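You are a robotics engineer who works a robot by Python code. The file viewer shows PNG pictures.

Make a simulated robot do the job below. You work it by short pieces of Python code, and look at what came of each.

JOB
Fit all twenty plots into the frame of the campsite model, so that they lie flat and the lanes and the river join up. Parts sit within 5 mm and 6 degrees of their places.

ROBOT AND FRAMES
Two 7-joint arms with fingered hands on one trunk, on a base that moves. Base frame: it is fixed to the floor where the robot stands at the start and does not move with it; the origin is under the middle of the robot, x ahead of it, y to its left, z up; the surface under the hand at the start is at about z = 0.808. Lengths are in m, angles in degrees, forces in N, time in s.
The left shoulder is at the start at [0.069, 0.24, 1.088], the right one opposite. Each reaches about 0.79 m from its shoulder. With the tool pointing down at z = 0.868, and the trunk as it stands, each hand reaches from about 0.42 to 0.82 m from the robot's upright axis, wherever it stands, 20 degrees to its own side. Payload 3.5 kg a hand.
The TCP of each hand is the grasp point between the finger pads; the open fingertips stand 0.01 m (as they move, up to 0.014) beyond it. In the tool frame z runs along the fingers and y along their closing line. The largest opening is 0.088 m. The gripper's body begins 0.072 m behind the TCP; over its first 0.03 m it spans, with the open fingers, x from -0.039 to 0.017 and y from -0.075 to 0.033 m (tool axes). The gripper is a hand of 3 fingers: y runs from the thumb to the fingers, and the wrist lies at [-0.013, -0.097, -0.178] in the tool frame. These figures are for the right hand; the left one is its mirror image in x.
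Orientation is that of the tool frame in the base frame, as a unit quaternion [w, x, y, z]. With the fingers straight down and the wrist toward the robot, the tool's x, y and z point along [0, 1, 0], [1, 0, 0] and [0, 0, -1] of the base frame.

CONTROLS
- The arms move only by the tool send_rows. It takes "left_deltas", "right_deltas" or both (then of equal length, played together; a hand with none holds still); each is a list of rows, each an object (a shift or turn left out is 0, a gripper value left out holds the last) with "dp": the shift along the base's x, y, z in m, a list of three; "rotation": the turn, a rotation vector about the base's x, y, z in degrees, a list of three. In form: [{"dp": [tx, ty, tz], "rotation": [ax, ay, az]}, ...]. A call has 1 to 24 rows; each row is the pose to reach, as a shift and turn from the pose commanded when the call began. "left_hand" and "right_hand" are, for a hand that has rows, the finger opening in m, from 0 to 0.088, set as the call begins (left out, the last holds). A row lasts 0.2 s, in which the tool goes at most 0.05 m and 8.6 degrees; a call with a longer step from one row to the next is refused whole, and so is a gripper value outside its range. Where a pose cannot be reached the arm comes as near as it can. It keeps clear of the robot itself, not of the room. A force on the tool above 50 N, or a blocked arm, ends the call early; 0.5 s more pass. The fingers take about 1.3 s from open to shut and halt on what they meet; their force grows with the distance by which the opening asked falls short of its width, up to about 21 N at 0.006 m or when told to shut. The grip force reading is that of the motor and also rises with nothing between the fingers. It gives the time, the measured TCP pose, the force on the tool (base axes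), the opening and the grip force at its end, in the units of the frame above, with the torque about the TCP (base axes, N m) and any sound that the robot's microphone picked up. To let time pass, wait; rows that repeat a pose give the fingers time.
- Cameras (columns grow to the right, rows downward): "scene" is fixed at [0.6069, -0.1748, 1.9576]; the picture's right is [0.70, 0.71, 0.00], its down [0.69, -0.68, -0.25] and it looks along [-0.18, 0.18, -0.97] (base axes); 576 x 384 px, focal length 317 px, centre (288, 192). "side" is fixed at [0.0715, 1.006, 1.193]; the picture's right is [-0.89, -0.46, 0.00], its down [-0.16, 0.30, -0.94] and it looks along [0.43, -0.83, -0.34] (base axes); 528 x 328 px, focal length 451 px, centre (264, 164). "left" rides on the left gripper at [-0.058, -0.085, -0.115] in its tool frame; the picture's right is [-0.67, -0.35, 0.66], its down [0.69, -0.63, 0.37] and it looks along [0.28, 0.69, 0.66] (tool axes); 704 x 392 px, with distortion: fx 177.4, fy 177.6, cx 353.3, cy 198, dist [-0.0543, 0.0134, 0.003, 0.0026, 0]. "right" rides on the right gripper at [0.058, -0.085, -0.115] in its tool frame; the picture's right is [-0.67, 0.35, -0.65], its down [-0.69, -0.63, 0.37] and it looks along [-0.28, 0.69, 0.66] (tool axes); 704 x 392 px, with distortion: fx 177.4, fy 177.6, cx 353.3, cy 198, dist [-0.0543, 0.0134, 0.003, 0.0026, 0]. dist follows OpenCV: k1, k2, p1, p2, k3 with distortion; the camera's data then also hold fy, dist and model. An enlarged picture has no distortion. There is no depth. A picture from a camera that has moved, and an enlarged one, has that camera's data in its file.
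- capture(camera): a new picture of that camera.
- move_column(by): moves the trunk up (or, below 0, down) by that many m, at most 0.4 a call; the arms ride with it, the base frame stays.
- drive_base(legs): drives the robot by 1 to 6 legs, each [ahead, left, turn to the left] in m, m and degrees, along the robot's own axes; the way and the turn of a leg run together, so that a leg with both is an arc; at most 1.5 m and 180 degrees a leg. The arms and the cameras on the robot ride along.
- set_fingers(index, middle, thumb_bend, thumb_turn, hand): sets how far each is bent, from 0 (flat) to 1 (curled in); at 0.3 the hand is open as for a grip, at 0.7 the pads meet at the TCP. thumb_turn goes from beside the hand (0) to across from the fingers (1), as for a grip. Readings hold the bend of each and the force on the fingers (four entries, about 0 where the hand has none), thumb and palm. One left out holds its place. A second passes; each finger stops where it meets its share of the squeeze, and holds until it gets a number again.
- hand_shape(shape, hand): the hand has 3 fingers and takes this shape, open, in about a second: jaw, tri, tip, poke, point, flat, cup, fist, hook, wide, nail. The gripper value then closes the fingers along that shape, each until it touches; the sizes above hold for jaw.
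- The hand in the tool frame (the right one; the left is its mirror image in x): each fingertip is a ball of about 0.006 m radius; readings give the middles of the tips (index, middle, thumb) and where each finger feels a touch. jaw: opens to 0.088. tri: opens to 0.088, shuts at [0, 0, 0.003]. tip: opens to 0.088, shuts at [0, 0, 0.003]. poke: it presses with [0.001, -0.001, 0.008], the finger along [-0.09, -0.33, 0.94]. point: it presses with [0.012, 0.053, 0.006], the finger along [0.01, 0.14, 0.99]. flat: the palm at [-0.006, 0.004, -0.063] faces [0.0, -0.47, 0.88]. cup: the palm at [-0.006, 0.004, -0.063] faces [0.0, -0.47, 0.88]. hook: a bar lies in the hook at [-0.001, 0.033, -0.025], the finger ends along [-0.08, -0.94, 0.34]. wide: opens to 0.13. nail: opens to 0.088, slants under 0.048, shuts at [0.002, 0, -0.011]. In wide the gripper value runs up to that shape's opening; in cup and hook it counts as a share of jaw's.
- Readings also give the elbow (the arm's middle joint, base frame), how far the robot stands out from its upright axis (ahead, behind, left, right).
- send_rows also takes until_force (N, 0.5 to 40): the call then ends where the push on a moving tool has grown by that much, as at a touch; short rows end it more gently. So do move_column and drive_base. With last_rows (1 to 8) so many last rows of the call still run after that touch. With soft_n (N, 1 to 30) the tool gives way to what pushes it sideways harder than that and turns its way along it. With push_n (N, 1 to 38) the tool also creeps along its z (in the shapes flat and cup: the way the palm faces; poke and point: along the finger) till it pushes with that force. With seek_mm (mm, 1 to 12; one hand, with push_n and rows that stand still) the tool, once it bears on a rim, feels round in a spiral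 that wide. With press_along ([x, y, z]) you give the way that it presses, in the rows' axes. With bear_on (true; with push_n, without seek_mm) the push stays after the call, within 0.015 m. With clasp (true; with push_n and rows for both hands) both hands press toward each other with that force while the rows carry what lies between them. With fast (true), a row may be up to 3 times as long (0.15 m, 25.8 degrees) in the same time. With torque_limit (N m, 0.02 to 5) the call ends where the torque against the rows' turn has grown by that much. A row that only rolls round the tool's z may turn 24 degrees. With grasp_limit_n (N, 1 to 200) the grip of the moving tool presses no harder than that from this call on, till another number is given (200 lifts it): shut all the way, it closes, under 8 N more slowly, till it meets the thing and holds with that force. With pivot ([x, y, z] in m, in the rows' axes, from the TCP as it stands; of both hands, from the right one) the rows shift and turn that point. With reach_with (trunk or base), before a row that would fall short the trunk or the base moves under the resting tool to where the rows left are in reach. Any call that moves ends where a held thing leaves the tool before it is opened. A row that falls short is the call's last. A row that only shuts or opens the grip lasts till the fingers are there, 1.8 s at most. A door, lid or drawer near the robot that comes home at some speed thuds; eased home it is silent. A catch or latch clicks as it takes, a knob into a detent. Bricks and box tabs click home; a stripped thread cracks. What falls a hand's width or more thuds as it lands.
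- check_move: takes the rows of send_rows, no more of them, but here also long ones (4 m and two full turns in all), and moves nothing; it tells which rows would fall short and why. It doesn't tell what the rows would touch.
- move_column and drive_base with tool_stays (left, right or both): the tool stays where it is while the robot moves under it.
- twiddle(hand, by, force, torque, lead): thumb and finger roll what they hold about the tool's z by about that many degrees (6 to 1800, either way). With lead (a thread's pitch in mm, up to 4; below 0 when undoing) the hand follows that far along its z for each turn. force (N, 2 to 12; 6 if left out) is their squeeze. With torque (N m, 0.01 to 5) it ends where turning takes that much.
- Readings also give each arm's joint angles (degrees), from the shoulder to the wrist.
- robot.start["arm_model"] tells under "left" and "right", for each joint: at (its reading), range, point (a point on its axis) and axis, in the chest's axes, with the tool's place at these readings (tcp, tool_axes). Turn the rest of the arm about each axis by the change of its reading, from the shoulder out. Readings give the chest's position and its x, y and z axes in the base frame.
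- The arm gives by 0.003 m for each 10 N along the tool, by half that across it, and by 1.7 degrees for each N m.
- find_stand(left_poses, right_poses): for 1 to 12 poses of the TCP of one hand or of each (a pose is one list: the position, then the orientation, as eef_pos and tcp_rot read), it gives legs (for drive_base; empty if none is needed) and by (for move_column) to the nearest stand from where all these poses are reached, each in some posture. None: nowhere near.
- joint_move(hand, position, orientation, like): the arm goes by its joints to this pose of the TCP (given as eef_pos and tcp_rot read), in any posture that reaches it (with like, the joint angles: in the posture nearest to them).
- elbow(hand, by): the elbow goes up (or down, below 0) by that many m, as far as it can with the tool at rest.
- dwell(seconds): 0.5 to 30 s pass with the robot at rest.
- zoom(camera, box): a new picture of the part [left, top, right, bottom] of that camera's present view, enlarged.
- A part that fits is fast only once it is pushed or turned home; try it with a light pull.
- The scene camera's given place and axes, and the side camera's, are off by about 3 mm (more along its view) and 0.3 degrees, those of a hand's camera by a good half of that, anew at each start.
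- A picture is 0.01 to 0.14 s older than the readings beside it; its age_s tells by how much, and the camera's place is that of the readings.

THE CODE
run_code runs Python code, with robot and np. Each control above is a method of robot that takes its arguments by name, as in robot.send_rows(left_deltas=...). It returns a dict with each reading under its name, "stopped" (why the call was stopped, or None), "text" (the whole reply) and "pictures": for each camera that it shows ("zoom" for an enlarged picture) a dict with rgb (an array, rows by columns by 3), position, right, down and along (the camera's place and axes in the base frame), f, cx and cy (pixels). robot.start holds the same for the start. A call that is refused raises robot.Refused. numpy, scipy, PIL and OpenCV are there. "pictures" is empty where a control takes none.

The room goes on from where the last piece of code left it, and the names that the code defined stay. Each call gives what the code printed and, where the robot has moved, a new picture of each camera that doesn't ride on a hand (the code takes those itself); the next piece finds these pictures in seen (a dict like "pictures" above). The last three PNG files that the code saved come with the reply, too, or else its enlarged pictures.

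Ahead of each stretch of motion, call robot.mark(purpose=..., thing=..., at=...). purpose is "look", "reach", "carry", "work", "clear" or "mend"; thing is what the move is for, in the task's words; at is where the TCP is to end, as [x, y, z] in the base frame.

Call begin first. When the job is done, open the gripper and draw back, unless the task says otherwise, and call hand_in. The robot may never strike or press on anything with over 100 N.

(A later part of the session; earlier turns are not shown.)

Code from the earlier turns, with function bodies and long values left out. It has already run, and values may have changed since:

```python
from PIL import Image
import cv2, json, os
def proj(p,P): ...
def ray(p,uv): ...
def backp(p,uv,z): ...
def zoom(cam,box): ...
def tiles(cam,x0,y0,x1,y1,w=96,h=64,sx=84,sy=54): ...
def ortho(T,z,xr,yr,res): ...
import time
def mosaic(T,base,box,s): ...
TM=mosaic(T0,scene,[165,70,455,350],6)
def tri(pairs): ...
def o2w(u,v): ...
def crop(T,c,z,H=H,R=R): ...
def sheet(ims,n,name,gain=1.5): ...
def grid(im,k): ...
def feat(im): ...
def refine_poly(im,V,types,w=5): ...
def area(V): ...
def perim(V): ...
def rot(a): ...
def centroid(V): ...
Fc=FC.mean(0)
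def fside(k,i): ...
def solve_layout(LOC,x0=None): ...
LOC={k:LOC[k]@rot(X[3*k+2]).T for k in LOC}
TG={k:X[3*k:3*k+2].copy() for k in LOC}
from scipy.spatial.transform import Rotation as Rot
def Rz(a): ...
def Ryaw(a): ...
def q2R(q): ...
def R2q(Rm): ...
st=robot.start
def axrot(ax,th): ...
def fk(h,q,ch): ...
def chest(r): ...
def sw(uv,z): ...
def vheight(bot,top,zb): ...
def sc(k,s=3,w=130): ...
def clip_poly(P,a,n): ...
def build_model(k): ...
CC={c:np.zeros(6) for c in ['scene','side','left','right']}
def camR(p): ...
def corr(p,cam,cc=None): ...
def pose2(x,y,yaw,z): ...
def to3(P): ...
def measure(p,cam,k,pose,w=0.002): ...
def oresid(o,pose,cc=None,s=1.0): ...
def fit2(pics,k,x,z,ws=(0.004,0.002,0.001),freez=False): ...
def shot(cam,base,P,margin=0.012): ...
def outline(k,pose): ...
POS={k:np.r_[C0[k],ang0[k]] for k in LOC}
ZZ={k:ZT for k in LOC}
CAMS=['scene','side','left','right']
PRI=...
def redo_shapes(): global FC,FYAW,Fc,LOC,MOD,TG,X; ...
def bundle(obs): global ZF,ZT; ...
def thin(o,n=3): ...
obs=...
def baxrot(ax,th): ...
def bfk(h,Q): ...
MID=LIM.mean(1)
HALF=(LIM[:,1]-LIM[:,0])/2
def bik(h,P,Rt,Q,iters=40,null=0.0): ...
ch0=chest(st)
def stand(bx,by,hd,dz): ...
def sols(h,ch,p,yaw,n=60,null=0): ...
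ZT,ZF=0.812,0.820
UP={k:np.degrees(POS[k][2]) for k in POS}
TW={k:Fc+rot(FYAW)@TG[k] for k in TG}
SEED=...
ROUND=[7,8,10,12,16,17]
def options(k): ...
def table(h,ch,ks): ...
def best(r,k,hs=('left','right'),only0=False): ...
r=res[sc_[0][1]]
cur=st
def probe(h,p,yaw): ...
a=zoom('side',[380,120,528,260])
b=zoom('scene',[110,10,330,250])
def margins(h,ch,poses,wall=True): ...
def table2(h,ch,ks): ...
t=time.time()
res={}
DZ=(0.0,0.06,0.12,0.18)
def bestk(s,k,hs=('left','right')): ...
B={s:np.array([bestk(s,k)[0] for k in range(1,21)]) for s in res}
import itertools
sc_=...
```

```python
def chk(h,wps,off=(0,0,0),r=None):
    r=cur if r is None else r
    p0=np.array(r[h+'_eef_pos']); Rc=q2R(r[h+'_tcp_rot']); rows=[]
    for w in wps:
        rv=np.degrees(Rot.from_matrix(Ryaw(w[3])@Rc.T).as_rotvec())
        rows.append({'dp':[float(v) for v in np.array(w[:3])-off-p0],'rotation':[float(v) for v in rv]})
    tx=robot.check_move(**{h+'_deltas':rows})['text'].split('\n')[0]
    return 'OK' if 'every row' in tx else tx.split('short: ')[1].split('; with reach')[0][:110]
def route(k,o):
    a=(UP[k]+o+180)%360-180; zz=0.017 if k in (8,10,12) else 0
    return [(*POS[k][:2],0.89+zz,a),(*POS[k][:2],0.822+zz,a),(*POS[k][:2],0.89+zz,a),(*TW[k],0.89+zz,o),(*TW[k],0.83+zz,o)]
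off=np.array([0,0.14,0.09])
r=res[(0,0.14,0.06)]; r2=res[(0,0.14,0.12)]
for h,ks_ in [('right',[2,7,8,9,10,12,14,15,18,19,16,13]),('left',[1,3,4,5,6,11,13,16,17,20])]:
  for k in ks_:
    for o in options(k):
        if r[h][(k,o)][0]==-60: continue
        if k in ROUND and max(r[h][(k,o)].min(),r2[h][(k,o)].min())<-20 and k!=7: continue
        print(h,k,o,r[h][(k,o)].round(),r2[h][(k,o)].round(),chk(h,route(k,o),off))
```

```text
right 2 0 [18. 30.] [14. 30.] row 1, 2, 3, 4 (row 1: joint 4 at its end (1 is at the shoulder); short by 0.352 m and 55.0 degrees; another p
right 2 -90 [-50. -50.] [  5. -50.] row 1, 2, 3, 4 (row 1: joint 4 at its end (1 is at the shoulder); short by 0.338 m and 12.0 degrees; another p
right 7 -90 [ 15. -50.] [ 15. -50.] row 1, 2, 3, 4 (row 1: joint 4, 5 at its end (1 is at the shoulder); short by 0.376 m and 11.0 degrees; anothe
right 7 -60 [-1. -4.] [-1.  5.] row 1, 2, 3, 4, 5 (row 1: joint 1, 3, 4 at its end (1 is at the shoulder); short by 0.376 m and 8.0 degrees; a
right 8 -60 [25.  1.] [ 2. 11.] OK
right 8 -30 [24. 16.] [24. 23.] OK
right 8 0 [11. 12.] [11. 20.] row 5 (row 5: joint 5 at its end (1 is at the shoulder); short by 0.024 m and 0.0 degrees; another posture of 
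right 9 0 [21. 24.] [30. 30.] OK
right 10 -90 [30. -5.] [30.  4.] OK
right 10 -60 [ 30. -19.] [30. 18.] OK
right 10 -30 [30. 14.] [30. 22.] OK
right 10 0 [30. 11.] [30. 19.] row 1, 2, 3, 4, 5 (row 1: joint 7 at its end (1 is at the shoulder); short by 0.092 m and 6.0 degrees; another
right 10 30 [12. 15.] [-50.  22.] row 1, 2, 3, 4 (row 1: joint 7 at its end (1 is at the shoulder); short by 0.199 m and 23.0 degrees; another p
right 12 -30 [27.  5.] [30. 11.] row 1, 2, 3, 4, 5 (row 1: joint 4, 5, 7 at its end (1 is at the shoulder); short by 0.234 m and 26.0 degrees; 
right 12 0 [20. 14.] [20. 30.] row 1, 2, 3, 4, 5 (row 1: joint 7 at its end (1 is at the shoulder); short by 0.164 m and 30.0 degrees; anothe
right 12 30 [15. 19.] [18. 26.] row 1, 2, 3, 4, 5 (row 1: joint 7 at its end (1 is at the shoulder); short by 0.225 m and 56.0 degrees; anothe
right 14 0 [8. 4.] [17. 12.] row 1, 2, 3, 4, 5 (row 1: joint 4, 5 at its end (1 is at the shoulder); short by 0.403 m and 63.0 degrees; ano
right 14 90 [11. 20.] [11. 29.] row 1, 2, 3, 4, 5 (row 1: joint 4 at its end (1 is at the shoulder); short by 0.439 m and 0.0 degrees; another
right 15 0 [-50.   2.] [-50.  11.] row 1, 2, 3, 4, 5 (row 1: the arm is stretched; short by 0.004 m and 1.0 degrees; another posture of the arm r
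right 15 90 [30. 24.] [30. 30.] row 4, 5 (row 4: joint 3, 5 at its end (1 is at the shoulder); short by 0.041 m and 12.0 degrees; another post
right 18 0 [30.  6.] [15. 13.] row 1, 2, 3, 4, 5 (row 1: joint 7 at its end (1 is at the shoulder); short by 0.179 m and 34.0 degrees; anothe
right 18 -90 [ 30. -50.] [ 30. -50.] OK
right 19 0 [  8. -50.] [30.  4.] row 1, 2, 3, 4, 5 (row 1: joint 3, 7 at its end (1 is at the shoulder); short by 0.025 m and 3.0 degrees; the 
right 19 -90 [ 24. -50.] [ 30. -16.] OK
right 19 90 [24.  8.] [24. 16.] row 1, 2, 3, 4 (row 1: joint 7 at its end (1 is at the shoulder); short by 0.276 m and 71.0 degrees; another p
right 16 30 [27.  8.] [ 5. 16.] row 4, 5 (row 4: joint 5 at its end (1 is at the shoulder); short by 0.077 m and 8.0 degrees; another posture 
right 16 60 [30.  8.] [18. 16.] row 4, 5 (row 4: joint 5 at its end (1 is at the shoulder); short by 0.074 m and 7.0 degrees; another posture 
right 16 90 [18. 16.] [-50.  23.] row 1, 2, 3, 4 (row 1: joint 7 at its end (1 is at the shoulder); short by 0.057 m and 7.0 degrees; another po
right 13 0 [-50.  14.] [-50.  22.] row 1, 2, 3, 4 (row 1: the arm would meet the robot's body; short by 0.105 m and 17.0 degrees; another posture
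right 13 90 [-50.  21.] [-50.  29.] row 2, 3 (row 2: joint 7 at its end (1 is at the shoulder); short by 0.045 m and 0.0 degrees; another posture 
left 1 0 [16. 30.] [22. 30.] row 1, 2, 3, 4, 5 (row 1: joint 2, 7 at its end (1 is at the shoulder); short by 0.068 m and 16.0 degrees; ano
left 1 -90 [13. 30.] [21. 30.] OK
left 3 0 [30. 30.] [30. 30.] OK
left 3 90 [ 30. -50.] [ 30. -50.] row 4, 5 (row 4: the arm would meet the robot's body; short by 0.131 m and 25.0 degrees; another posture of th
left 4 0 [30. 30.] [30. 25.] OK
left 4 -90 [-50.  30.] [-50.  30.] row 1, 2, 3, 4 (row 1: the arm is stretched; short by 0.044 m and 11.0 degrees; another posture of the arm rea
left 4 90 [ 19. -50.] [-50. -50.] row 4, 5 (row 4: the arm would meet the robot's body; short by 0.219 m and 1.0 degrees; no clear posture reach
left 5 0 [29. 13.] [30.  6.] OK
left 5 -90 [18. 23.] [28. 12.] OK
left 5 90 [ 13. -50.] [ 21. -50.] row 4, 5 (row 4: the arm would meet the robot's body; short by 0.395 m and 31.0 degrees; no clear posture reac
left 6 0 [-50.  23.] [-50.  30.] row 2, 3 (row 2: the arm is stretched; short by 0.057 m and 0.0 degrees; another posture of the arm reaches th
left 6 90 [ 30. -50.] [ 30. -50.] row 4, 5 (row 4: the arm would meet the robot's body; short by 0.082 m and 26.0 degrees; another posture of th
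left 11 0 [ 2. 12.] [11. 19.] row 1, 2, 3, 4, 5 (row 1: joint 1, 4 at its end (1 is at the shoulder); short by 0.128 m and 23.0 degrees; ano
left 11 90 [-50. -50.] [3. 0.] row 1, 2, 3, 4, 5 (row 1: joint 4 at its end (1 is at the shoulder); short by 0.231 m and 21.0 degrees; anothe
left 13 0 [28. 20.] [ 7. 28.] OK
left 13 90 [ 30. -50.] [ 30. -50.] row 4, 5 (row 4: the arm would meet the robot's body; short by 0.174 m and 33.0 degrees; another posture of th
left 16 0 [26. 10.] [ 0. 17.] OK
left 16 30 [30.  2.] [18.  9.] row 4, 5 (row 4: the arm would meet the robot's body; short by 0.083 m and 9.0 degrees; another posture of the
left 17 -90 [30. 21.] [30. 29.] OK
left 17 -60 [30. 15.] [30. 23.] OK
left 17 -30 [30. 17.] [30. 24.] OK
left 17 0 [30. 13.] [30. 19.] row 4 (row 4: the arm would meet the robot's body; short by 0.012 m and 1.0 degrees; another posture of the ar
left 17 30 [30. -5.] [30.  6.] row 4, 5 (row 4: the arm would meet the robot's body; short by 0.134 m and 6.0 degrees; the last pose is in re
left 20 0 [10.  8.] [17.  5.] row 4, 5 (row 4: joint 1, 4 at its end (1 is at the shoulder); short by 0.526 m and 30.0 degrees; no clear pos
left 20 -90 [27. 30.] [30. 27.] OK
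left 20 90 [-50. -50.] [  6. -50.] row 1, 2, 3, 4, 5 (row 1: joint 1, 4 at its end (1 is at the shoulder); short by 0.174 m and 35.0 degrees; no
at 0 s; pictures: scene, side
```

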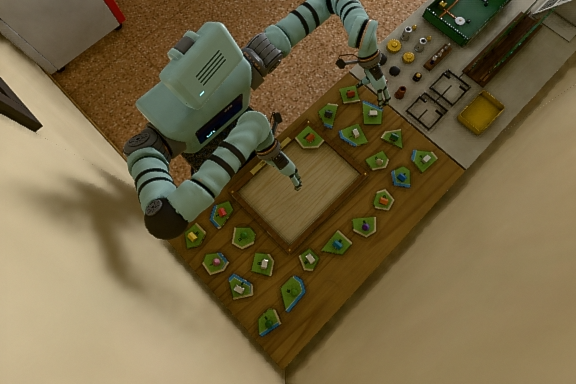

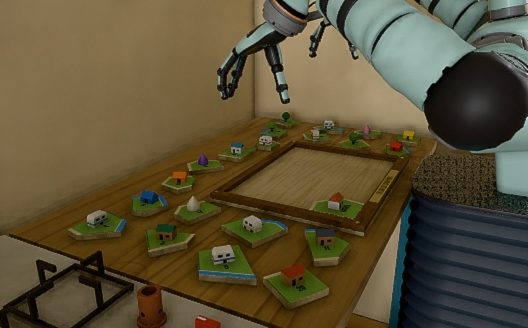

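```python
# knob centres in each plot's own frame, fitted on overlays
KT={1:'car',4:'car',5:'car',9:'car',18:'car',19:'car',0:'hut',3:'hut',11:'hut',15:'hut',20:'hut',2:'tent',6:'tent',13:'tent',14:'tent',7:'cone',16:'cone',17:'cone',8:'tree',10:'tree',12:'tree'}
def wire(t):
    def box(a,b,z): return [[(a,b,z),(a,-b,z)],[(a,-b,z),(-a,-b,z)],[(-a,-b,z),(-a,b,z)],[(-a,b,z),(a,b,z)]]
    def circ(r,z): return [[(r*np.cos(u),r*np.sin(u),z),(r*np.cos(u+.3927),r*np.sin(u+.3927),z)] for u in np.arange(16)*.3927]
    s={'car':box(9,16,0)+box(9,12,21),'hut':box(9.5,14,0)+box(11,15,16)+[[(0,15,25),(0,-15,25)]],'tent':box(11,14,0)+box(11,14,11)+[[(0,14,23),(0,-14,23)]],'cone':circ(12.5,0)+circ(1,29),'tree':circ(12.5,29)+circ(6,37)+circ(4,0)}[t]
    return np.array(s)/1000
KN={k:np.array([0.0,0.0]) for k in LOC}
def overlay(k,cam,p,pose,size=420,span=0.06):
    q=corr(p,cam); c=pose[1]+[0,0,0.01]; uv=proj(q,c); f=span/size*q['f']/((c-q['position'])@q['along'])
    Mx=np.array([[f,0,uv[0]-.5-size/2*f],[0,f,uv[1]-.5-size/2*f]]); im=cv2.warpAffine(p['rgb'],Mx,(size,size),flags=cv2.INTER_CUBIC|cv2.WARP_INVERSE_MAP)
    im=np.clip(im*1.5,0,255).astype(np.uint8)
    for sg in wire(KT[k]):
        w=(proj(q,(sg+np.r_[KN[k],0])@pose[0].T+pose[1])-uv)/f+size/2
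        cv2.line(im,tuple((w[0]*8).astype(int)),tuple((w[1]*8).astype(int)),(255,0,255),1,cv2.LINE_AA,3)
    cv2.putText(im,str(k),(5,25),0,0.9,(255,255,255),2)
    return im
sheet([overlay(k,'scene',TM,pose2(*POS[k],ZZ[k]),340) for k in range(1,21)],5,'a.png',1)
ch=stand(0,0.14,0,0.09); q0=np.array(st['right_joint angles'])
for k,o in [(9,0),(10,-30),(8,-20)]:
    Q,pts=sols('right',ch,(*POS[k][:2],0.92),UP[k]+o,150); ok=Q[:,5]<0; Q=Q[ok]; od=np.argsort(Q[:,0])
    for i in od[::max(1,len(od)//6)]:
        path=q0+(Q[i]-q0)*np.linspace(0,1,30)[:,None]; p,Rm,pp,_=bfk('right',path); p=p@ch[1].T+ch[0]; pp=pp@ch[1].T+ch[0]
        u=(p[-1]-p[0])/np.linalg.norm(p[-1]-p[0]); dev=np.linalg.norm(np.cross(p-p[0],u),axis=1).max()
        print(k,Q[i].round().astype(int),'dev',dev.round(2),'tcp',p.min(0).round(2),p.max(0).round(2),'arm ymin',pp[...,1].min().round(2))
```

```text
9 [-66 143  46  90  92 -70 139] dev 0.25 tcp [ 0.4  -0.39  0.92] [0.6  0.16 1.21] arm ymin -0.39
9 [  33   48   -3   99   65 -138  128] dev 0.31 tcp [ 0.34 -0.33  0.92] [0.7  0.29 1.4 ] arm ymin -0.3
9 [  44    9   34   99    8 -123   75] dev 0.41 tcp [ 0.27 -0.33  0.92] [0.66 0.32 1.56] arm ymin -0.27
9 [  57   -5   55  100  -19 -104   50] dev 0.48 tcp [ 0.23 -0.34  0.92] [0.62 0.32 1.63] arm ymin -0.27
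9 [ 68 -11  72 100 -34 -89  36] dev 0.54 tcp [ 0.19 -0.36  0.92] [0.59 0.32 1.67] arm ymin -0.27
9 [ 79 -13  86 100 -44 -77  26] dev 0.59 tcp [ 0.16 -0.39  0.92] [0.57 0.32 1.69] arm ymin -0.28
9 [ 121   72 -147   99   88  -64  146] dev 0.17 tcp [ 0.38 -0.33  0.92] [0.63 0.19 1.17] arm ymin -0.3
10 [ 49  36  -1  76  58 -91  34] dev 0.36 tcp [ 0.34 -0.21  0.92] [0.76 0.3  1.45] arm ymin -0.24
10 [ 53  51 -24  76  69 -78  43] dev 0.31 tcp [ 0.36 -0.21  0.92] [0.76 0.27 1.36] arm ymin -0.29
10 [ 56  57 -34  76  73 -72  45] dev 0.29 tcp [ 0.36 -0.21  0.92] [0.76 0.27 1.34] arm ymin -0.3
10 [ 65   1  53  77  16 -99  -3] dev 0.51 tcp [ 0.25 -0.24  0.92] [0.73 0.32 1.65] arm ymin -0.22
10 [ 84  -6  86  77 -10 -87 -28] dev 0.61 tcp [ 0.19 -0.33  0.92] [0.7  0.31 1.72] arm ymin -0.24
10 [  92   69 -100   77   87  -38   53] dev 0.2 tcp [ 0.38 -0.21  0.92] [0.72 0.23 1.19] arm ymin -0.3
10 [ 108   63 -129   77   95  -22   52] dev 0.16 tcp [ 0.37 -0.21  0.92] [0.7  0.21 1.17] arm ymin -0.27
8 [ 54  41   1  60  44 -87  51] dev 0.4 tcp [ 0.37 -0.33  0.92] [0.79 0.29 1.47] arm ymin -0.31
8 [ 55  51 -17  60  56 -81  58] dev 0.36 tcp [ 0.38 -0.33  0.92] [0.79 0.28 1.4 ] arm ymin -0.31
8 [ 60  22  36  60  15 -89  30] dev 0.49 tcp [ 0.34 -0.34  0.92] [0.76 0.31 1.6 ] arm ymin -0.31
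8 [ 67  14  55  61  -2 -84  16] dev 0.54 tcp [ 0.31 -0.36  0.92] [0.74 0.31 1.66] arm ymin -0.31
8 [ 81  68 -83  61  83 -54  70] dev 0.26 tcp [ 0.39 -0.33  0.92] [0.77 0.23 1.23] arm ymin -0.32
8 [ 94  11 109  61 -48 -58 -17] dev 0.69 tcp [ 0.23 -0.49  0.92] [0.68 0.29 1.77] arm ymin -0.37
8 [ 109   58 -146   60  115  -25   64] dev 0.2 tcp [ 0.38 -0.33  0.92] [0.73 0.2  1.17] arm ymin -0.31
at 0 s; pictures: a.png
```

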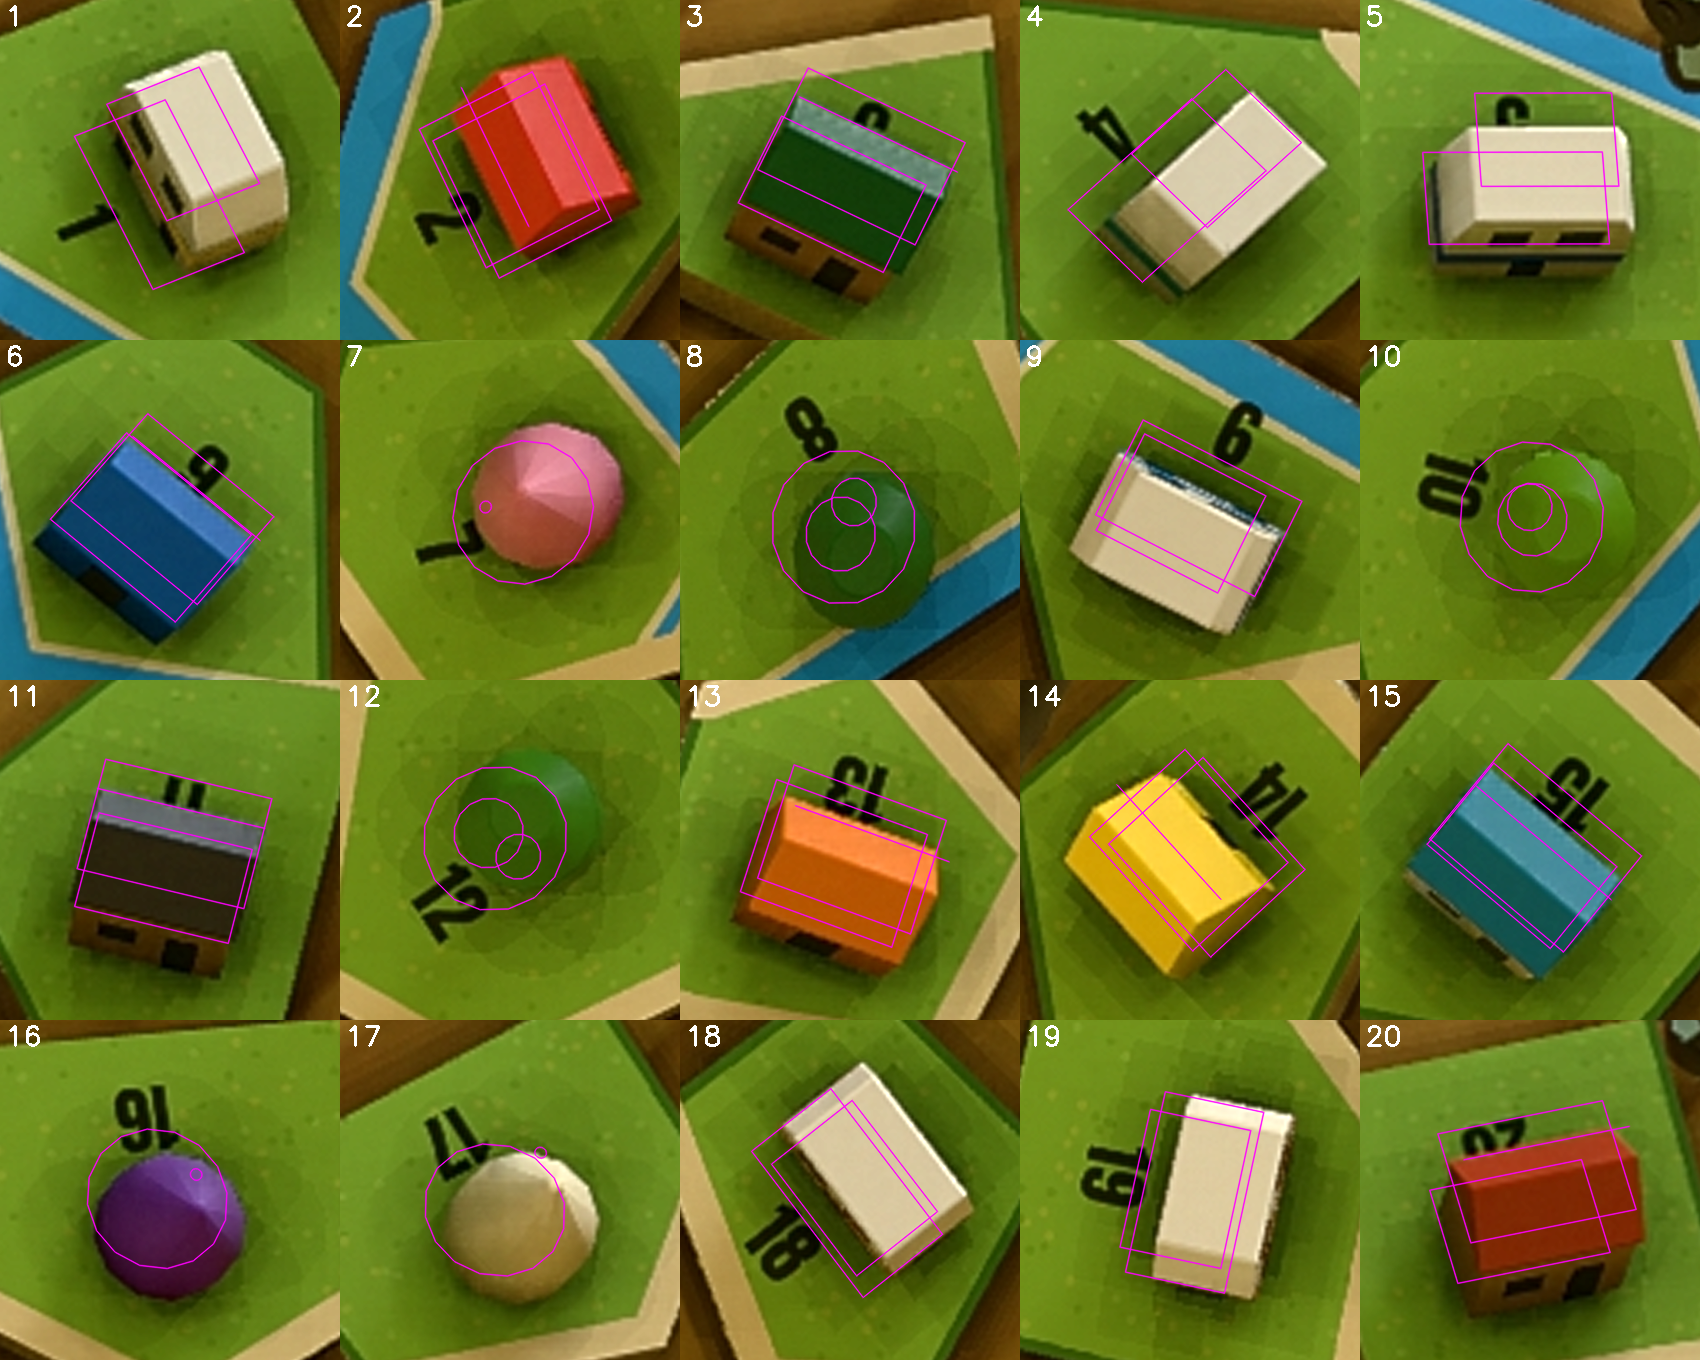

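```python
KN={k:np.array([0.006,0.0]) for k in LOC}
sheet([overlay(k,'scene',TM,pose2(*POS[k],ZZ[k]),340) for k in range(1,21)],5,'a.png',1)
LOG=[]
def upd(r,show=True):
    global cur
    if 'right_eef_pos' in r: cur=r; LOG.append({k:v for k,v in r.items() if k not in('pictures','text')})
    if show: print(r['text'])
    return r
def knob(k): return POS[k][:2]+rot(POS[k][2])@KN[k]
robot.mark(purpose='reach',thing='plot 10',at=[float(v) for v in (*knob(10),0.84)])
upd(robot.drive_base(legs=[[0,0.14,0]]),False); print(cur['stopped'],cur['robot x, y, heading'])
upd(robot.move_column(by=0.09))
```

```text
None [-0.0013, 0.1398, 0.1]
clock: 3.6
left_eef_pos: [0.4016, 0.5325, 1.1425]
left_tcp_rot: [0.001, 0.707, 0.708, 0.0]
left_force: [-0.2, 1.1, 0.9]
left_moment: [0.01, 0.01, 0.0]
left_finger_gap: 0.0877
left_grasp_force: 0.0
left_shape: jaw
left_bend: [0.3, 0.3, 0.3, 0.97]
left_finger forces: [0.0, 0.0, 0.1, 0.1, 0.0, 0.1]
left_fingertips: [[-0.0045, 0.049, 0.0017], [0.009, 0.0502, 0.0029], [-0.0005, -0.0505, 0.0014]]
left_joint angles: [-8.8, 98.3, 36.7, 120.8, 114.1, -87.4, 60.4]
left_elbow: [0.0607, 0.6763, 1.2405]
right_eef_pos: [0.4074, 0.1558, 1.1689]
right_tcp_rot: [-0.001, 0.706, 0.708, -0.003]
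right_force: [-0.4, -1.1, 0.2]
right_moment: [0.0, -0.04, 0.02]
right_finger_gap: 0.0876
right_grasp_force: 0.2
right_shape: jaw
right_bend: [0.3, 0.3, 0.3, 0.97]
right_finger forces: [0.0, 0.1, 0.1, 0.0, 0.0, 0.0]
right_fingertips: [[0.0041, 0.0487, 0.0017], [-0.0092, 0.0504, 0.0036], [0.0002, -0.0503, 0.0013]]
right_joint angles: [132.3, 43.7, -89.6, 114.4, -118.5, 92.9, -108.1]
right_elbow: [0.2864, -0.1396, 1.4117]
trunk travel left (down, up): [-0.265, 0.19]
robot x, y, heading: [-0.0013, 0.1396, 0.1]
stands out: [0.47, 0.23, 0.608, 0.337]
chest position: [0.0013, 0.1409, 1.1884]
chest axes: [[0.9951, 0.0011, -0.0985], [-0.0013, 1.0, -0.0017], [0.0985, 0.0018, 0.9951]]
at 4 s; pictures: scene, side, a.png
```

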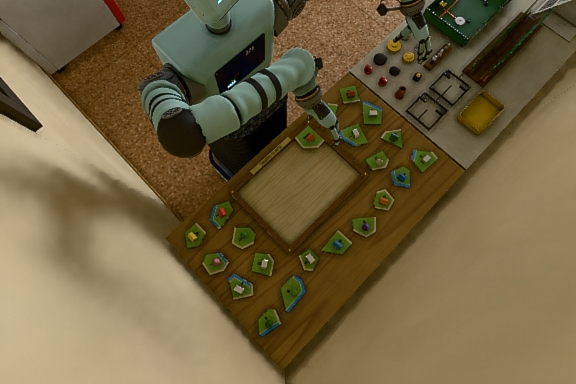

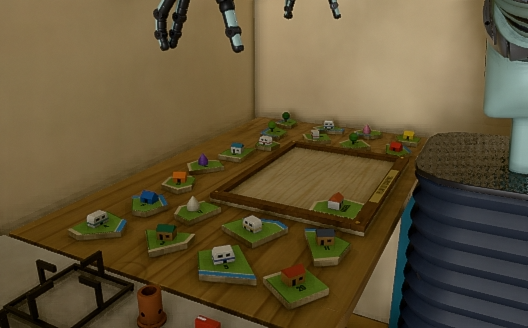

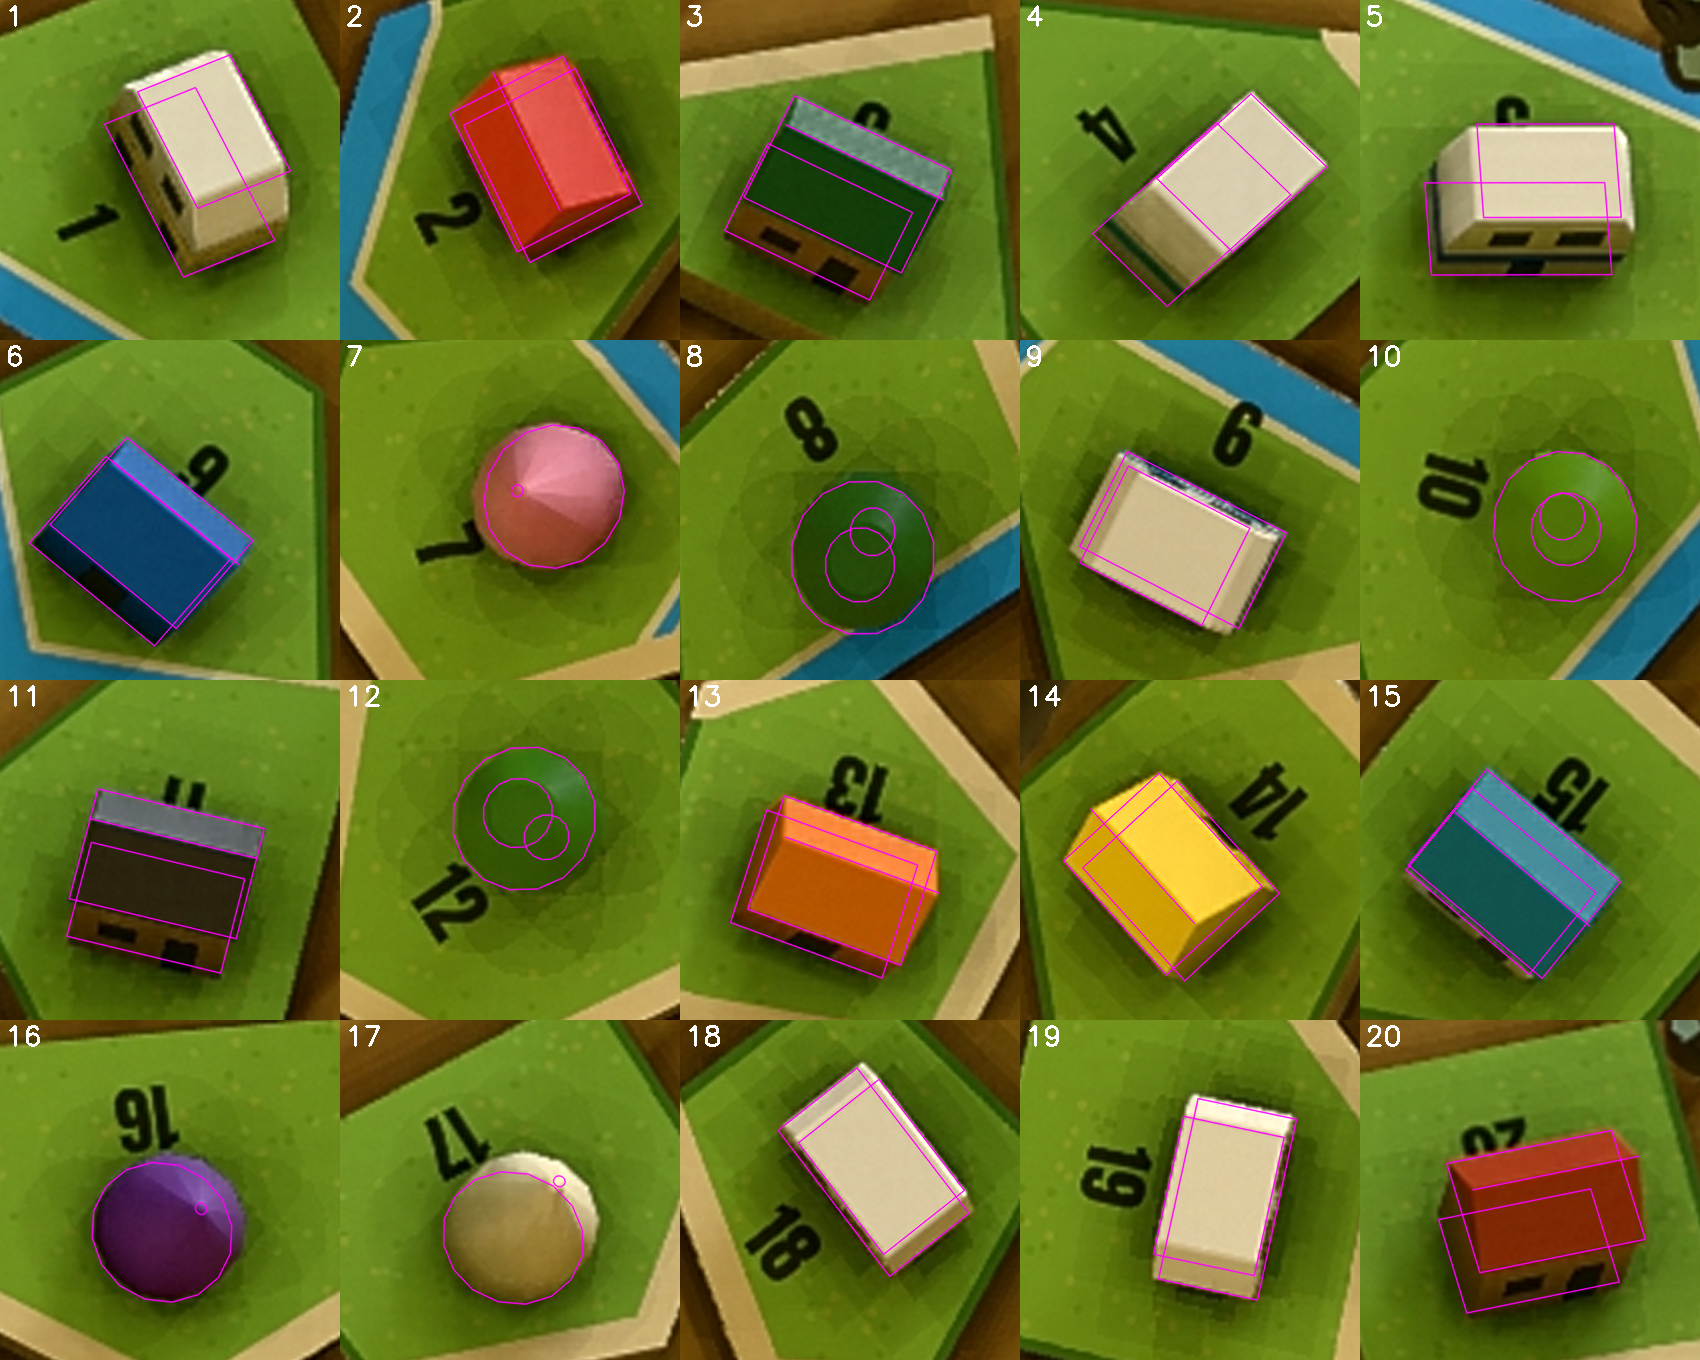

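```python
def stand(bx,by,hd,dz):
    pit=max(0,12-70.6*dz); e=min(dz,0.17)
    return (Rz(hd)@np.array([0.0368-0.38*e,0,1.0951+dz+0.036*e])+[bx,by,0],Rz(hd)@Rot.from_euler('y',pit,degrees=True).as_matrix())
STATIC=set(range(21))
def handlook(h,ks,minpts=60):
    base=robot.capture(camera=h)['pictures'][h]; out=[]
    for k in ks:
        p=shot(h,base,outline(k,pose2(*POS[k],ZZ[k])))
        if p is None: continue
        x,ob,e=fit2([(h,p)],k,POS[k],ZZ[k])
        if ob and len(ob[0]['idx'])>minpts:
            out.append(ob[0]); print(h,k,((x[:3]-POS[k])*[1000,1000,57.3]).round(2),len(ob[0]['idx']),round(e,2))
    return out
OB0=obs
OB1=handlook('right',[0,1,11,17,3,6,13,16,15,18,10,19,12,9,7,8])+handlook('left',[1,11,20,5,3,17,4,6,13,16,15,0])
ch=chest(cur)
for k,v in table2('right',ch,[2,7,8,9,10,12,14,15,18,19]).items():
    if v.max()>-20: print(k,v.round())
```

```text
right 0 [ 0.58  1.2  -0.17] 259 0.1
right 1 [ 0.75  0.98 -0.14] 264 0.08
right 11 [ 0.99  1.04 -0.11] 176 0.05
right 17 [ 0.63  0.71 -0.12] 209 0.05
right 3 [ 0.89  0.76 -0.07] 211 0.06
right 6 [ 0.58  0.55 -0.09] 188 0.05
right 13 [ 0.19  0.61 -0.16] 158 0.07
right 16 [-0.02  0.75 -0.05] 217 0.12
right 15 [ 0.08  0.79 -0.08] 236 0.07
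right 19 [-0.53  1.56 -0.18] 200 0.11
right 12 [-0.3   1.96 -0.15] 202 0.05
right 9 [-0.72  2.03 -0.22] 142 0.09
right 7 [-0.6   2.32 -0.15] 181 0.07
right 8 [-0.93  1.78  0.17] 162 0.1
left 1 [ 0.15  0.74 -0.05] 264 0.08
left 11 [-0.03  0.76 -0.04] 237 0.03
left 20 [ 0.13  1.   -0.05] 235 0.04
left 5 [ 0.19  0.88 -0.05] 272 0.09
left 3 [0.19 0.73 0.  ] 220 0.07
left 17 [ 0.19  0.61 -0.09] 199 0.05
left 4 [ 0.1   0.71 -0.02] 239 0.1
left 6 [ 0.11  0.7  -0.08] 170 0.04
left 13 [0.17 0.53 0.07] 152 0.09
left 16 [ 0.16  0.3  -0.02] 201 0.06
left 15 [ 0.33 -0.03 -0.02] 220 0.04
(2, 0) [17. 30.]
(2, -90) [  4. -50.]
(7, -90) [ 15. -50.]
(7, -60) [-1.  4.]
(8, -60) [-50.   8.]
(8, -30) [ 3. 21.]
(8, 0) [-50.  23.]
(9, 0) [30. 30.]
(10, -90) [25.  2.]
(10, -60) [30. 16.]
(10, -30) [30. 26.]
(10, 0) [18. 22.]
(10, 30) [-50.  25.]
(10, 60) [-50.  30.]
(10, 90) [-50.  30.]
(12, -90) [ 20. -50.]
(12, -60) [ 27. -50.]
(12, -30) [30.  9.]
(12, 0) [22. 30.]
(12, 30) [20. 28.]
(14, 0) [18. 15.]
(14, 90) [11. 30.]
(15, 0) [-50.  12.]
(15, 90) [30. 30.]
(18, 0) [-50.  15.]
(18, -90) [ 30. -50.]
(19, 0) [25.  4.]
(19, -90) [ 30. -23.]
(19, 90) [-50.  19.]
at 4 s; pictures: 337_zoom.png, 338_zoom.png, 339_zoom.png
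```

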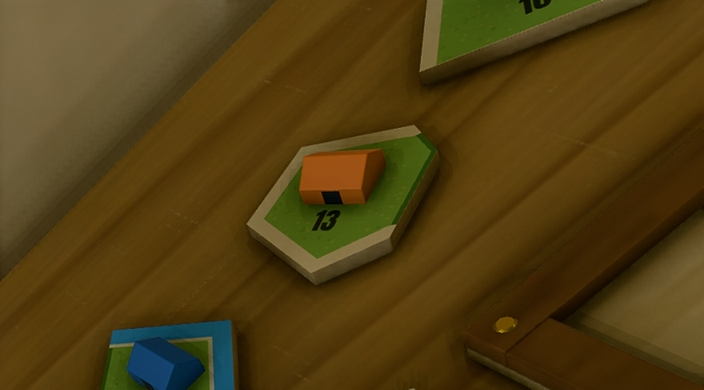

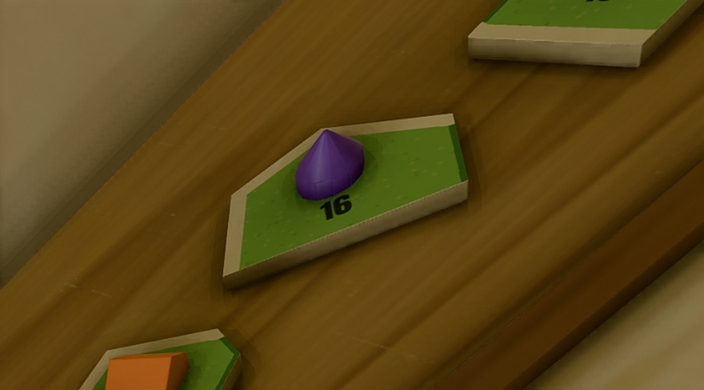

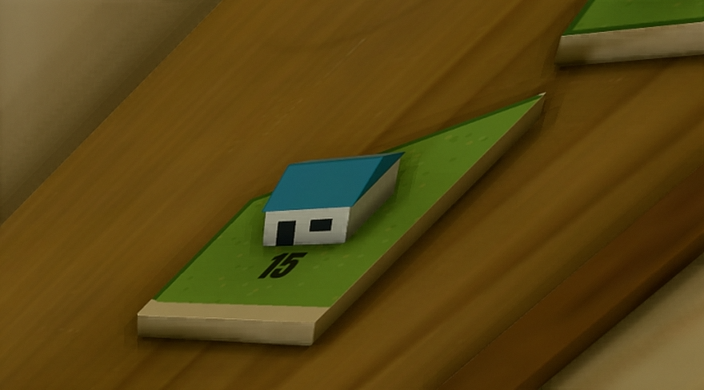

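```python
q0=np.array(cur['right_joint angles'])
for yaw in (0,-15):
    Q,pts=sols('right',ch,(*knob(10),0.90),yaw,400); ok=Q[:,5]<0; Q=Q[ok]; pts=pts[ok]; od=np.argsort(-Q[:,2])
    for i in od[::max(1,len(od)//14)]:
        path=q0+(Q[i]-q0)*np.linspace(0,1,30)[:,None]; p,Rm,pp,_=bfk('right',path); p=p@ch[1].T+ch[0]; pp=pp@ch[1].T+ch[0]
        u=(p[-1]-p[0])/np.linalg.norm(p[-1]-p[0]); dev=np.linalg.norm(np.cross(p-p[0],u),axis=1).max()
        print(yaw,Q[i].round().astype(int),pts[i,3].round(2),'dev',dev.round(2),'tcp',p.min(0).round(2),p.max(0).round(2),'arm ymin',pp[...,1].min().round(2))
def gz(k,base): return base+{'car':0.0105,'hut':0.0085,'tent':0.0078,'cone':0.0076,'tree':0.0245}[KT[k]]+0.0065
def route(k,o):
    a=(UP[k]+o+180)%360-180; t=TW[k]+KN[k]; z=gz(k,ZT)
    return [(*knob(k),z+0.06,a),(*knob(k),z,a),(*knob(k),z+0.06,a),(*t,z+0.06,o),(*t,z+0.008,o)]
for k,o in [(10,-30),(10,-60),(9,0),(8,-30),(8,-20),(18,-90),(18,0),(15,90),(19,0),(19,-90)]: print(k,o,chk('right',route(k,o)))
```

```text
0 [102  12 147  59 -64 -44 -58] [ 0.36 -0.07  1.21] dev 0.79 tcp [ 0.11 -0.54  0.9 ] [0.67 0.31 1.8 ] arm ymin -0.4
0 [ 90   1 115  60 -37 -63 -42] [ 0.35 -0.04  1.15] dev 0.7 tcp [ 0.15 -0.42  0.9 ] [0.69 0.33 1.79] arm ymin -0.3
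0 [ 83  -1  99  60 -25 -70 -34] [ 0.34 -0.04  1.11] dev 0.66 tcp [ 0.18 -0.37  0.9 ] [0.7  0.34 1.77] arm ymin -0.27
0 [ 70   0  72  60  -5 -80 -18] [ 0.33 -0.06  1.06] dev 0.57 tcp [ 0.23 -0.28  0.9 ] [0.73 0.35 1.72] arm ymin -0.22
0 [ 63   3  57  60   7 -84  -9] [ 0.32 -0.08  1.04] dev 0.53 tcp [ 0.26 -0.25  0.9 ] [0.74 0.35 1.68] arm ymin -0.22
0 [ 59   6  46  60  15 -85  -2] [ 0.31 -0.1   1.03] dev 0.5 tcp [ 0.28 -0.23  0.9 ] [0.75 0.35 1.64] arm ymin -0.22
0 [ 57   9  39  59  21 -86   2] [ 0.3  -0.12  1.02] dev 0.48 tcp [ 0.3  -0.22  0.9 ] [0.76 0.34 1.61] arm ymin -0.22
0 [ 52  17  22  59  34 -86  12] [ 0.29 -0.16  1.02] dev 0.43 tcp [ 0.32 -0.21  0.9 ] [0.76 0.34 1.55] arm ymin -0.22
0 [ 51  23  12  59  41 -84  18] [ 0.29 -0.18  1.02] dev 0.41 tcp [ 0.34 -0.21  0.9 ] [0.77 0.33 1.51] arm ymin -0.22
0 [ 51  33  -8  59  55 -78  27] [ 0.28 -0.22  1.04] dev 0.36 tcp [ 0.36 -0.21  0.9 ] [0.77 0.31 1.44] arm ymin -0.23
0 [ 55  45 -33  59  68 -67  34] [ 0.28 -0.26  1.08] dev 0.31 tcp [ 0.37 -0.21  0.9 ] [0.77 0.29 1.35] arm ymin -0.26
0 [ 60  51 -48  60  75 -60  37] [ 0.29 -0.27  1.11] dev 0.29 tcp [ 0.38 -0.21  0.9 ] [0.76 0.28 1.31] arm ymin -0.27
0 [ 70  56 -73  60  85 -48  40] [ 0.3  -0.28  1.15] dev 0.25 tcp [ 0.38 -0.21  0.9 ] [0.75 0.26 1.25] arm ymin -0.28
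0 [  86   56 -105   60   99  -32   39] [ 0.31 -0.26  1.2 ] dev 0.21 tcp [ 0.39 -0.21  0.9 ] [0.73 0.23 1.19] arm ymin -0.27
0 [  93   53 -122   60  112  -24   34] [ 0.32 -0.24  1.22] dev 0.18 tcp [ 0.38 -0.21  0.9 ] [0.71 0.22 1.17] arm ymin -0.25
-15 [103   8 147  62 -75 -33 -41] [ 0.36 -0.05  1.21] dev 0.78 tcp [ 0.1  -0.52  0.9 ] [0.67 0.32 1.8 ] arm ymin -0.38
-15 [ 88  -4 109  62 -43 -57 -24] [ 0.34 -0.02  1.13] dev 0.68 tcp [ 0.16 -0.38  0.9 ] [0.7  0.34 1.78] arm ymin -0.27
-15 [ 79  -5  90  63 -30 -66 -13] [ 0.33 -0.03  1.09] dev 0.62 tcp [ 0.19 -0.32  0.9 ] [0.71 0.35 1.76] arm ymin -0.23
-15 [ 69  -4  70  62 -16 -75  -2] [ 0.32 -0.05  1.06] dev 0.56 tcp [ 0.23 -0.27  0.9 ] [0.73 0.35 1.71] arm ymin -0.21
-15 [ 65  -2  60  62  -9 -78   4] [ 0.32 -0.06  1.04] dev 0.53 tcp [ 0.25 -0.25  0.9 ] [0.74 0.35 1.68] arm ymin -0.2
-15 [ 57   6  38  62   8 -84  18] [ 0.3  -0.1   1.02] dev 0.47 tcp [ 0.29 -0.22  0.9 ] [0.75 0.35 1.61] arm ymin -0.2
-15 [ 53  12  26  62  18 -86  26] [ 0.3  -0.13  1.01] dev 0.43 tcp [ 0.32 -0.21  0.9 ] [0.76 0.34 1.56] arm ymin -0.2
-15 [ 51  17  15  61  26 -86  33] [ 0.29 -0.16  1.01] dev 0.41 tcp [ 0.33 -0.21  0.9 ] [0.76 0.34 1.52] arm ymin -0.2
-15 [ 50  27  -2  61  39 -84  43] [ 0.29 -0.2   1.02] dev 0.37 tcp [ 0.35 -0.21  0.9 ] [0.76 0.33 1.46] arm ymin -0.2
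-15 [ 53  38 -23  62  53 -78  53] [ 0.29 -0.24  1.05] dev 0.33 tcp [ 0.37 -0.21  0.9 ] [0.76 0.31 1.38] arm ymin -0.24
-15 [ 56  44 -36  62  60 -73  58] [ 0.29 -0.26  1.08] dev 0.3 tcp [ 0.38 -0.21  0.9 ] [0.76 0.29 1.34] arm ymin -0.26
-15 [ 64  51 -57  62  68 -64  63] [ 0.29 -0.27  1.12] dev 0.27 tcp [ 0.38 -0.21  0.9 ] [0.75 0.27 1.29] arm ymin -0.27
-15 [ 75  55 -80  63  77 -54  68] [ 0.3  -0.27  1.16] dev 0.24 tcp [ 0.39 -0.21  0.9 ] [0.74 0.25 1.23] arm ymin -0.27
-15 [  91   53 -115   62   89  -37   71] [ 0.32 -0.25  1.22] dev 0.19 tcp [ 0.39 -0.21  0.9 ] [0.71 0.23 1.17] arm ymin -0.25
-15 [ 103   43 -147   62  112  -18   63] [ 0.34 -0.19  1.25] dev 0.15 tcp [ 0.38 -0.21  0.9 ] [0.69 0.2  1.17] arm ymin -0.2
10 -30 OK
10 -60 OK
9 0 OK
8 -30 OK
8 -20 OK
18 -90 OK
18 0 row 1, 2, 3, 4, 5 (row 1: joint 7 at its end (1 is at the shoulder); short by 0.186 m and 36.0 degrees; anothe
15 90 row 4 (row 4: joint 3, 5 at its end (1 is at the shoulder); short by 0.005 m and 1.0 degrees; another posture 
19 0 row 1, 2, 3, 4, 5 (row 1: joint 7 at its end (1 is at the shoulder); short by 0.047 m and 4.0 degrees; another
19 -90 OK
at 4 s; pictures: scene, side
```

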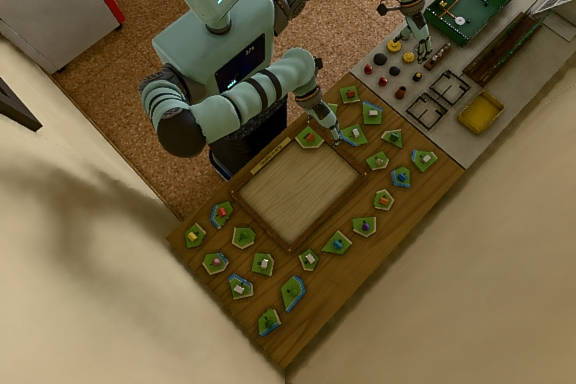

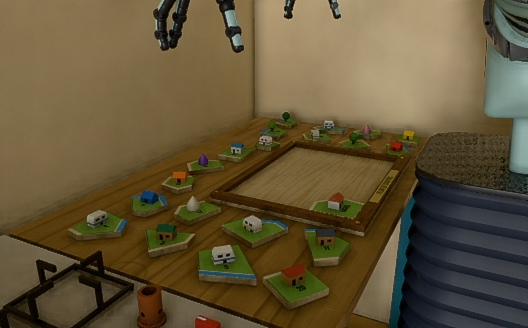

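```python
for like in ([70,56,-73,60,85,-48,40],[86,56,-105,60,99,-32,39],[93,53,-122,60,112,-24,34]):
    try:
        r=robot.joint_move(hand='right',position=[float(v) for v in (*knob(10),0.90)],orientation=R2q(Ryaw(-3)),like=like); upd(r); break
    except robot.Refused as e: print('refused',e)
```

```text
clock: 7.2
left_eef_pos: [0.3999, 0.5308, 1.1448]
left_tcp_rot: [-0.002, 0.707, 0.708, -0.001]
left_force: [-0.4, 0.2, 0.1]
left_moment: [0.0, -0.03, 0.02]
left_finger_gap: 0.0877
left_grasp_force: 0.1
left_shape: jaw
left_bend: [0.3, 0.3, 0.3, 0.97]
left_finger forces: [0.0, 0.0, 0.0, 0.1, 0.0, 0.0]
left_fingertips: [[-0.0045, 0.049, 0.0017], [0.009, 0.0502, 0.0029], [-0.0005, -0.0505, 0.0014]]
left_joint angles: [-8.2, 98.1, 36.4, 120.8, 114.5, -88.3, 60.6]
left_elbow: [0.0572, 0.6759, 1.2426]
right_eef_pos: [0.6653, -0.2061, 0.898]
right_tcp_rot: [0.0, 0.725, 0.689, -0.001]
right_force: [-0.1, -0.8, -0.6]
right_moment: [0.0, -0.02, 0.06]
right_finger_gap: 0.0876
right_grasp_force: 0.1
right_shape: jaw
right_bend: [0.3, 0.3, 0.3, 0.97]
right_finger forces: [0.0, 0.0, 0.0, 0.0, 0.0, 0.0]
right_fingertips: [[0.0041, 0.0487, 0.0017], [-0.0092, 0.0504, 0.0036], [0.0002, -0.0503, 0.0013]]
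right_joint angles: [69.3, 55.6, -70.9, 61.4, 80.9, -50.2, 46.2]
right_elbow: [0.2935, -0.2796, 1.1473]
trunk travel left (down, up): [-0.265, 0.19]
robot x, y, heading: [-0.0013, 0.1396, 0.1]
stands out: [0.729, 0.23, 0.607, 0.48]
chest position: [0.0027, 0.1383, 1.1908]
chest axes: [[0.9952, 0.0012, -0.0976], [-0.0012, 1.0, -0.0004], [0.0976, 0.0005, 0.9952]]
at 7 s; pictures: scene, side
```

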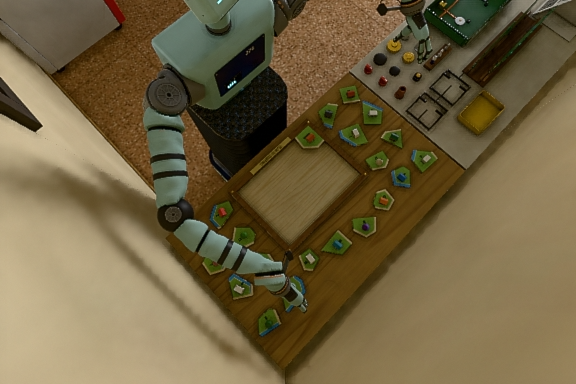

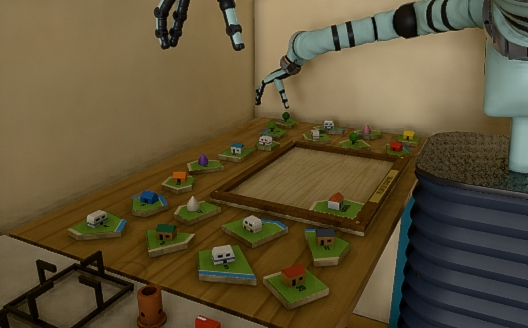

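```python
OB2=handlook('right',[10,8,18,15,16,13,9,19,7,12,6,17])
Image.fromarray(robot.capture(camera='right')['pictures']['right']['rgb']).save('a.png')
print((knob(10)).round(4))
# groups of observations: one nuisance pose per hand-camera stop
GROUPS=[[o for o in OB0 if o['cam'] in('scene','side')]]+[[o for o in OB0 if o['cam']==c] for c in('left','right')]+[[thin(o) for o in OB1 if o['cam']==c] for c in('left','right')]+[[thin(o) for o in OB2]]
POS0={k:POS[k].copy() for k in POS}
from scipy.sparse import lil_matrix
def bundle2(GROUPS,verbose=True):
    global ZT,ZF
    keys=sorted(set(o.get('key',o['k']) for g in GROUPS for o in g)); ng=len(GROUPS)
    x0=np.r_[np.concatenate([CC[c] for c in CAMS]),ZT,ZF,1.0,np.concatenate([POS0[k] for k in keys]),np.zeros(6*ng)]; b=27+3*len(keys)
    NP=np.array([.0004]*3+[np.radians(.1)]*3)
    def f(x,sp=None):
        r=[];n=0
        for gi,g in enumerate(GROUPS):
            for o in g:
                key=o.get('key',o['k']); i=27+3*keys.index(key); j=6*CAMS.index(o['cam']); cc=x[j:j+6].copy(); zi=24 if 0<key<100 else 25
                if j>=12: cc+=x[b+6*gi:b+6*gi+6]
                r.append(oresid(o,pose2(*x[i:i+3],x[zi]),cc,x[26])/0.6)
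                if sp is not None:
                    cols=list(range(i,i+3))+list(range(j,j+6))+[zi,26]+list(range(b+6*gi,b+6*gi+6)); sp[n:n+len(r[-1]),cols]=1; n+=len(r[-1])
        pr=np.concatenate([x[6*j:6*j+6]/PRI[c] for j,c in enumerate(CAMS)]+[(x[24:26]-[0.812,0.820])/0.001,(x[26:27]-1)/0.01,x[27:b]*0,x[b:]/np.tile(NP,ng)])
        if sp is not None: sp[n:,:]=np.eye(len(x))
        return np.concatenate(r+[pr])
    x=x0.copy(); m=len(f(x)); sp=np.zeros((m,len(x)),bool); f(x,sp)
    from scipy.optimize._numdiff import approx_derivative,group_columns
    from scipy.sparse import csc_matrix
    S=csc_matrix(sp); gc=group_columns(S)
    for it in range(5):
        r=f(x); J=approx_derivative(f,x,method='2-point',abs_step=1e-7,sparsity=(S,gc)).toarray()
        w=1/np.sqrt(1+(r/0.4)**2); w[-len(x):]=1; A=(J*w[:,None]).T@J; x=x-np.linalg.solve(A,J.T@(w*r))
    sd=np.sqrt(np.diag(np.linalg.inv(A)))
    for j,c in enumerate(CAMS):
        CC[c]=x[6*j:6*j+6]; print(c,(CC[c][:3]*1000).round(2),np.degrees(CC[c][3:]).round(3),(sd[6*j:6*j+3]*1000).round(2))
    ZT,ZF=x[24:26]
    for i,k in enumerate(keys): POS0[k]=x[27+3*i:30+3*i]
    print('ZT,ZF,s',x[24:27].round(5),'med',np.median(np.abs(f(x)))*0.6,'sd',(sd[[24,27,28]]*1000).round(2))
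    if verbose: print((x[b:].reshape(-1,6)*[1e3,1e3,1e3,57.3,57.3,57.3]).round(2))
t=time.time(); bundle2(GROUPS); print(time.time()-t)
print((POS0[10]-POS[10])*1000,(POS0[0]-POS[0])*1000)
```

```text
right 10 [ 1.94 -0.43 -0.2 ] 151 0.06
right 8 [1.89 0.09 0.24] 138 0.11
right 18 [ 2.1  -0.44 -0.  ] 174 0.08
[ 0.6648 -0.2057]
scene [-0.52 -0.9  -1.07] [-0.229 -0.098 -0.03 ] [1.37 1.3  1.29]
side [ 0.78 -0.26 -2.9 ] [ 0.073  0.13  -0.044] [1.49 0.7  1.46]
left [-1.16 -0.71 -2.78] [-0.115  0.132 -0.042] [0.99 1.13 1.11]
right [0.34 0.22 1.85] [-0.029  0.031 -0.112] [0.99 1.09 1.1 ]
ZT,ZF,s [0.81159 0.81979 1.00227] med 0.07090813868621676 sd [0.63 1.25 1.12]
[[ 0.    0.    0.    0.    0.    0.  ]
 [-0.46  0.13  0.26 -0.01  0.06 -0.01]
 [-0.18 -0.22  0.41  0.01  0.03  0.05]
 [ 0.4  -0.17 -0.31 -0.03 -0.02 -0.  ]
 [ 0.45 -0.07 -0.32  0.03  0.02 -0.06]
 [-0.24  0.3  -0.06 -0.06 -0.04 -0.03]]
2.2711477279663086
[ 1.03618728 -0.96784786  0.29781651] [-0.28732253  0.27426212 -0.20984827]
at 7 s; pictures: a.png
```

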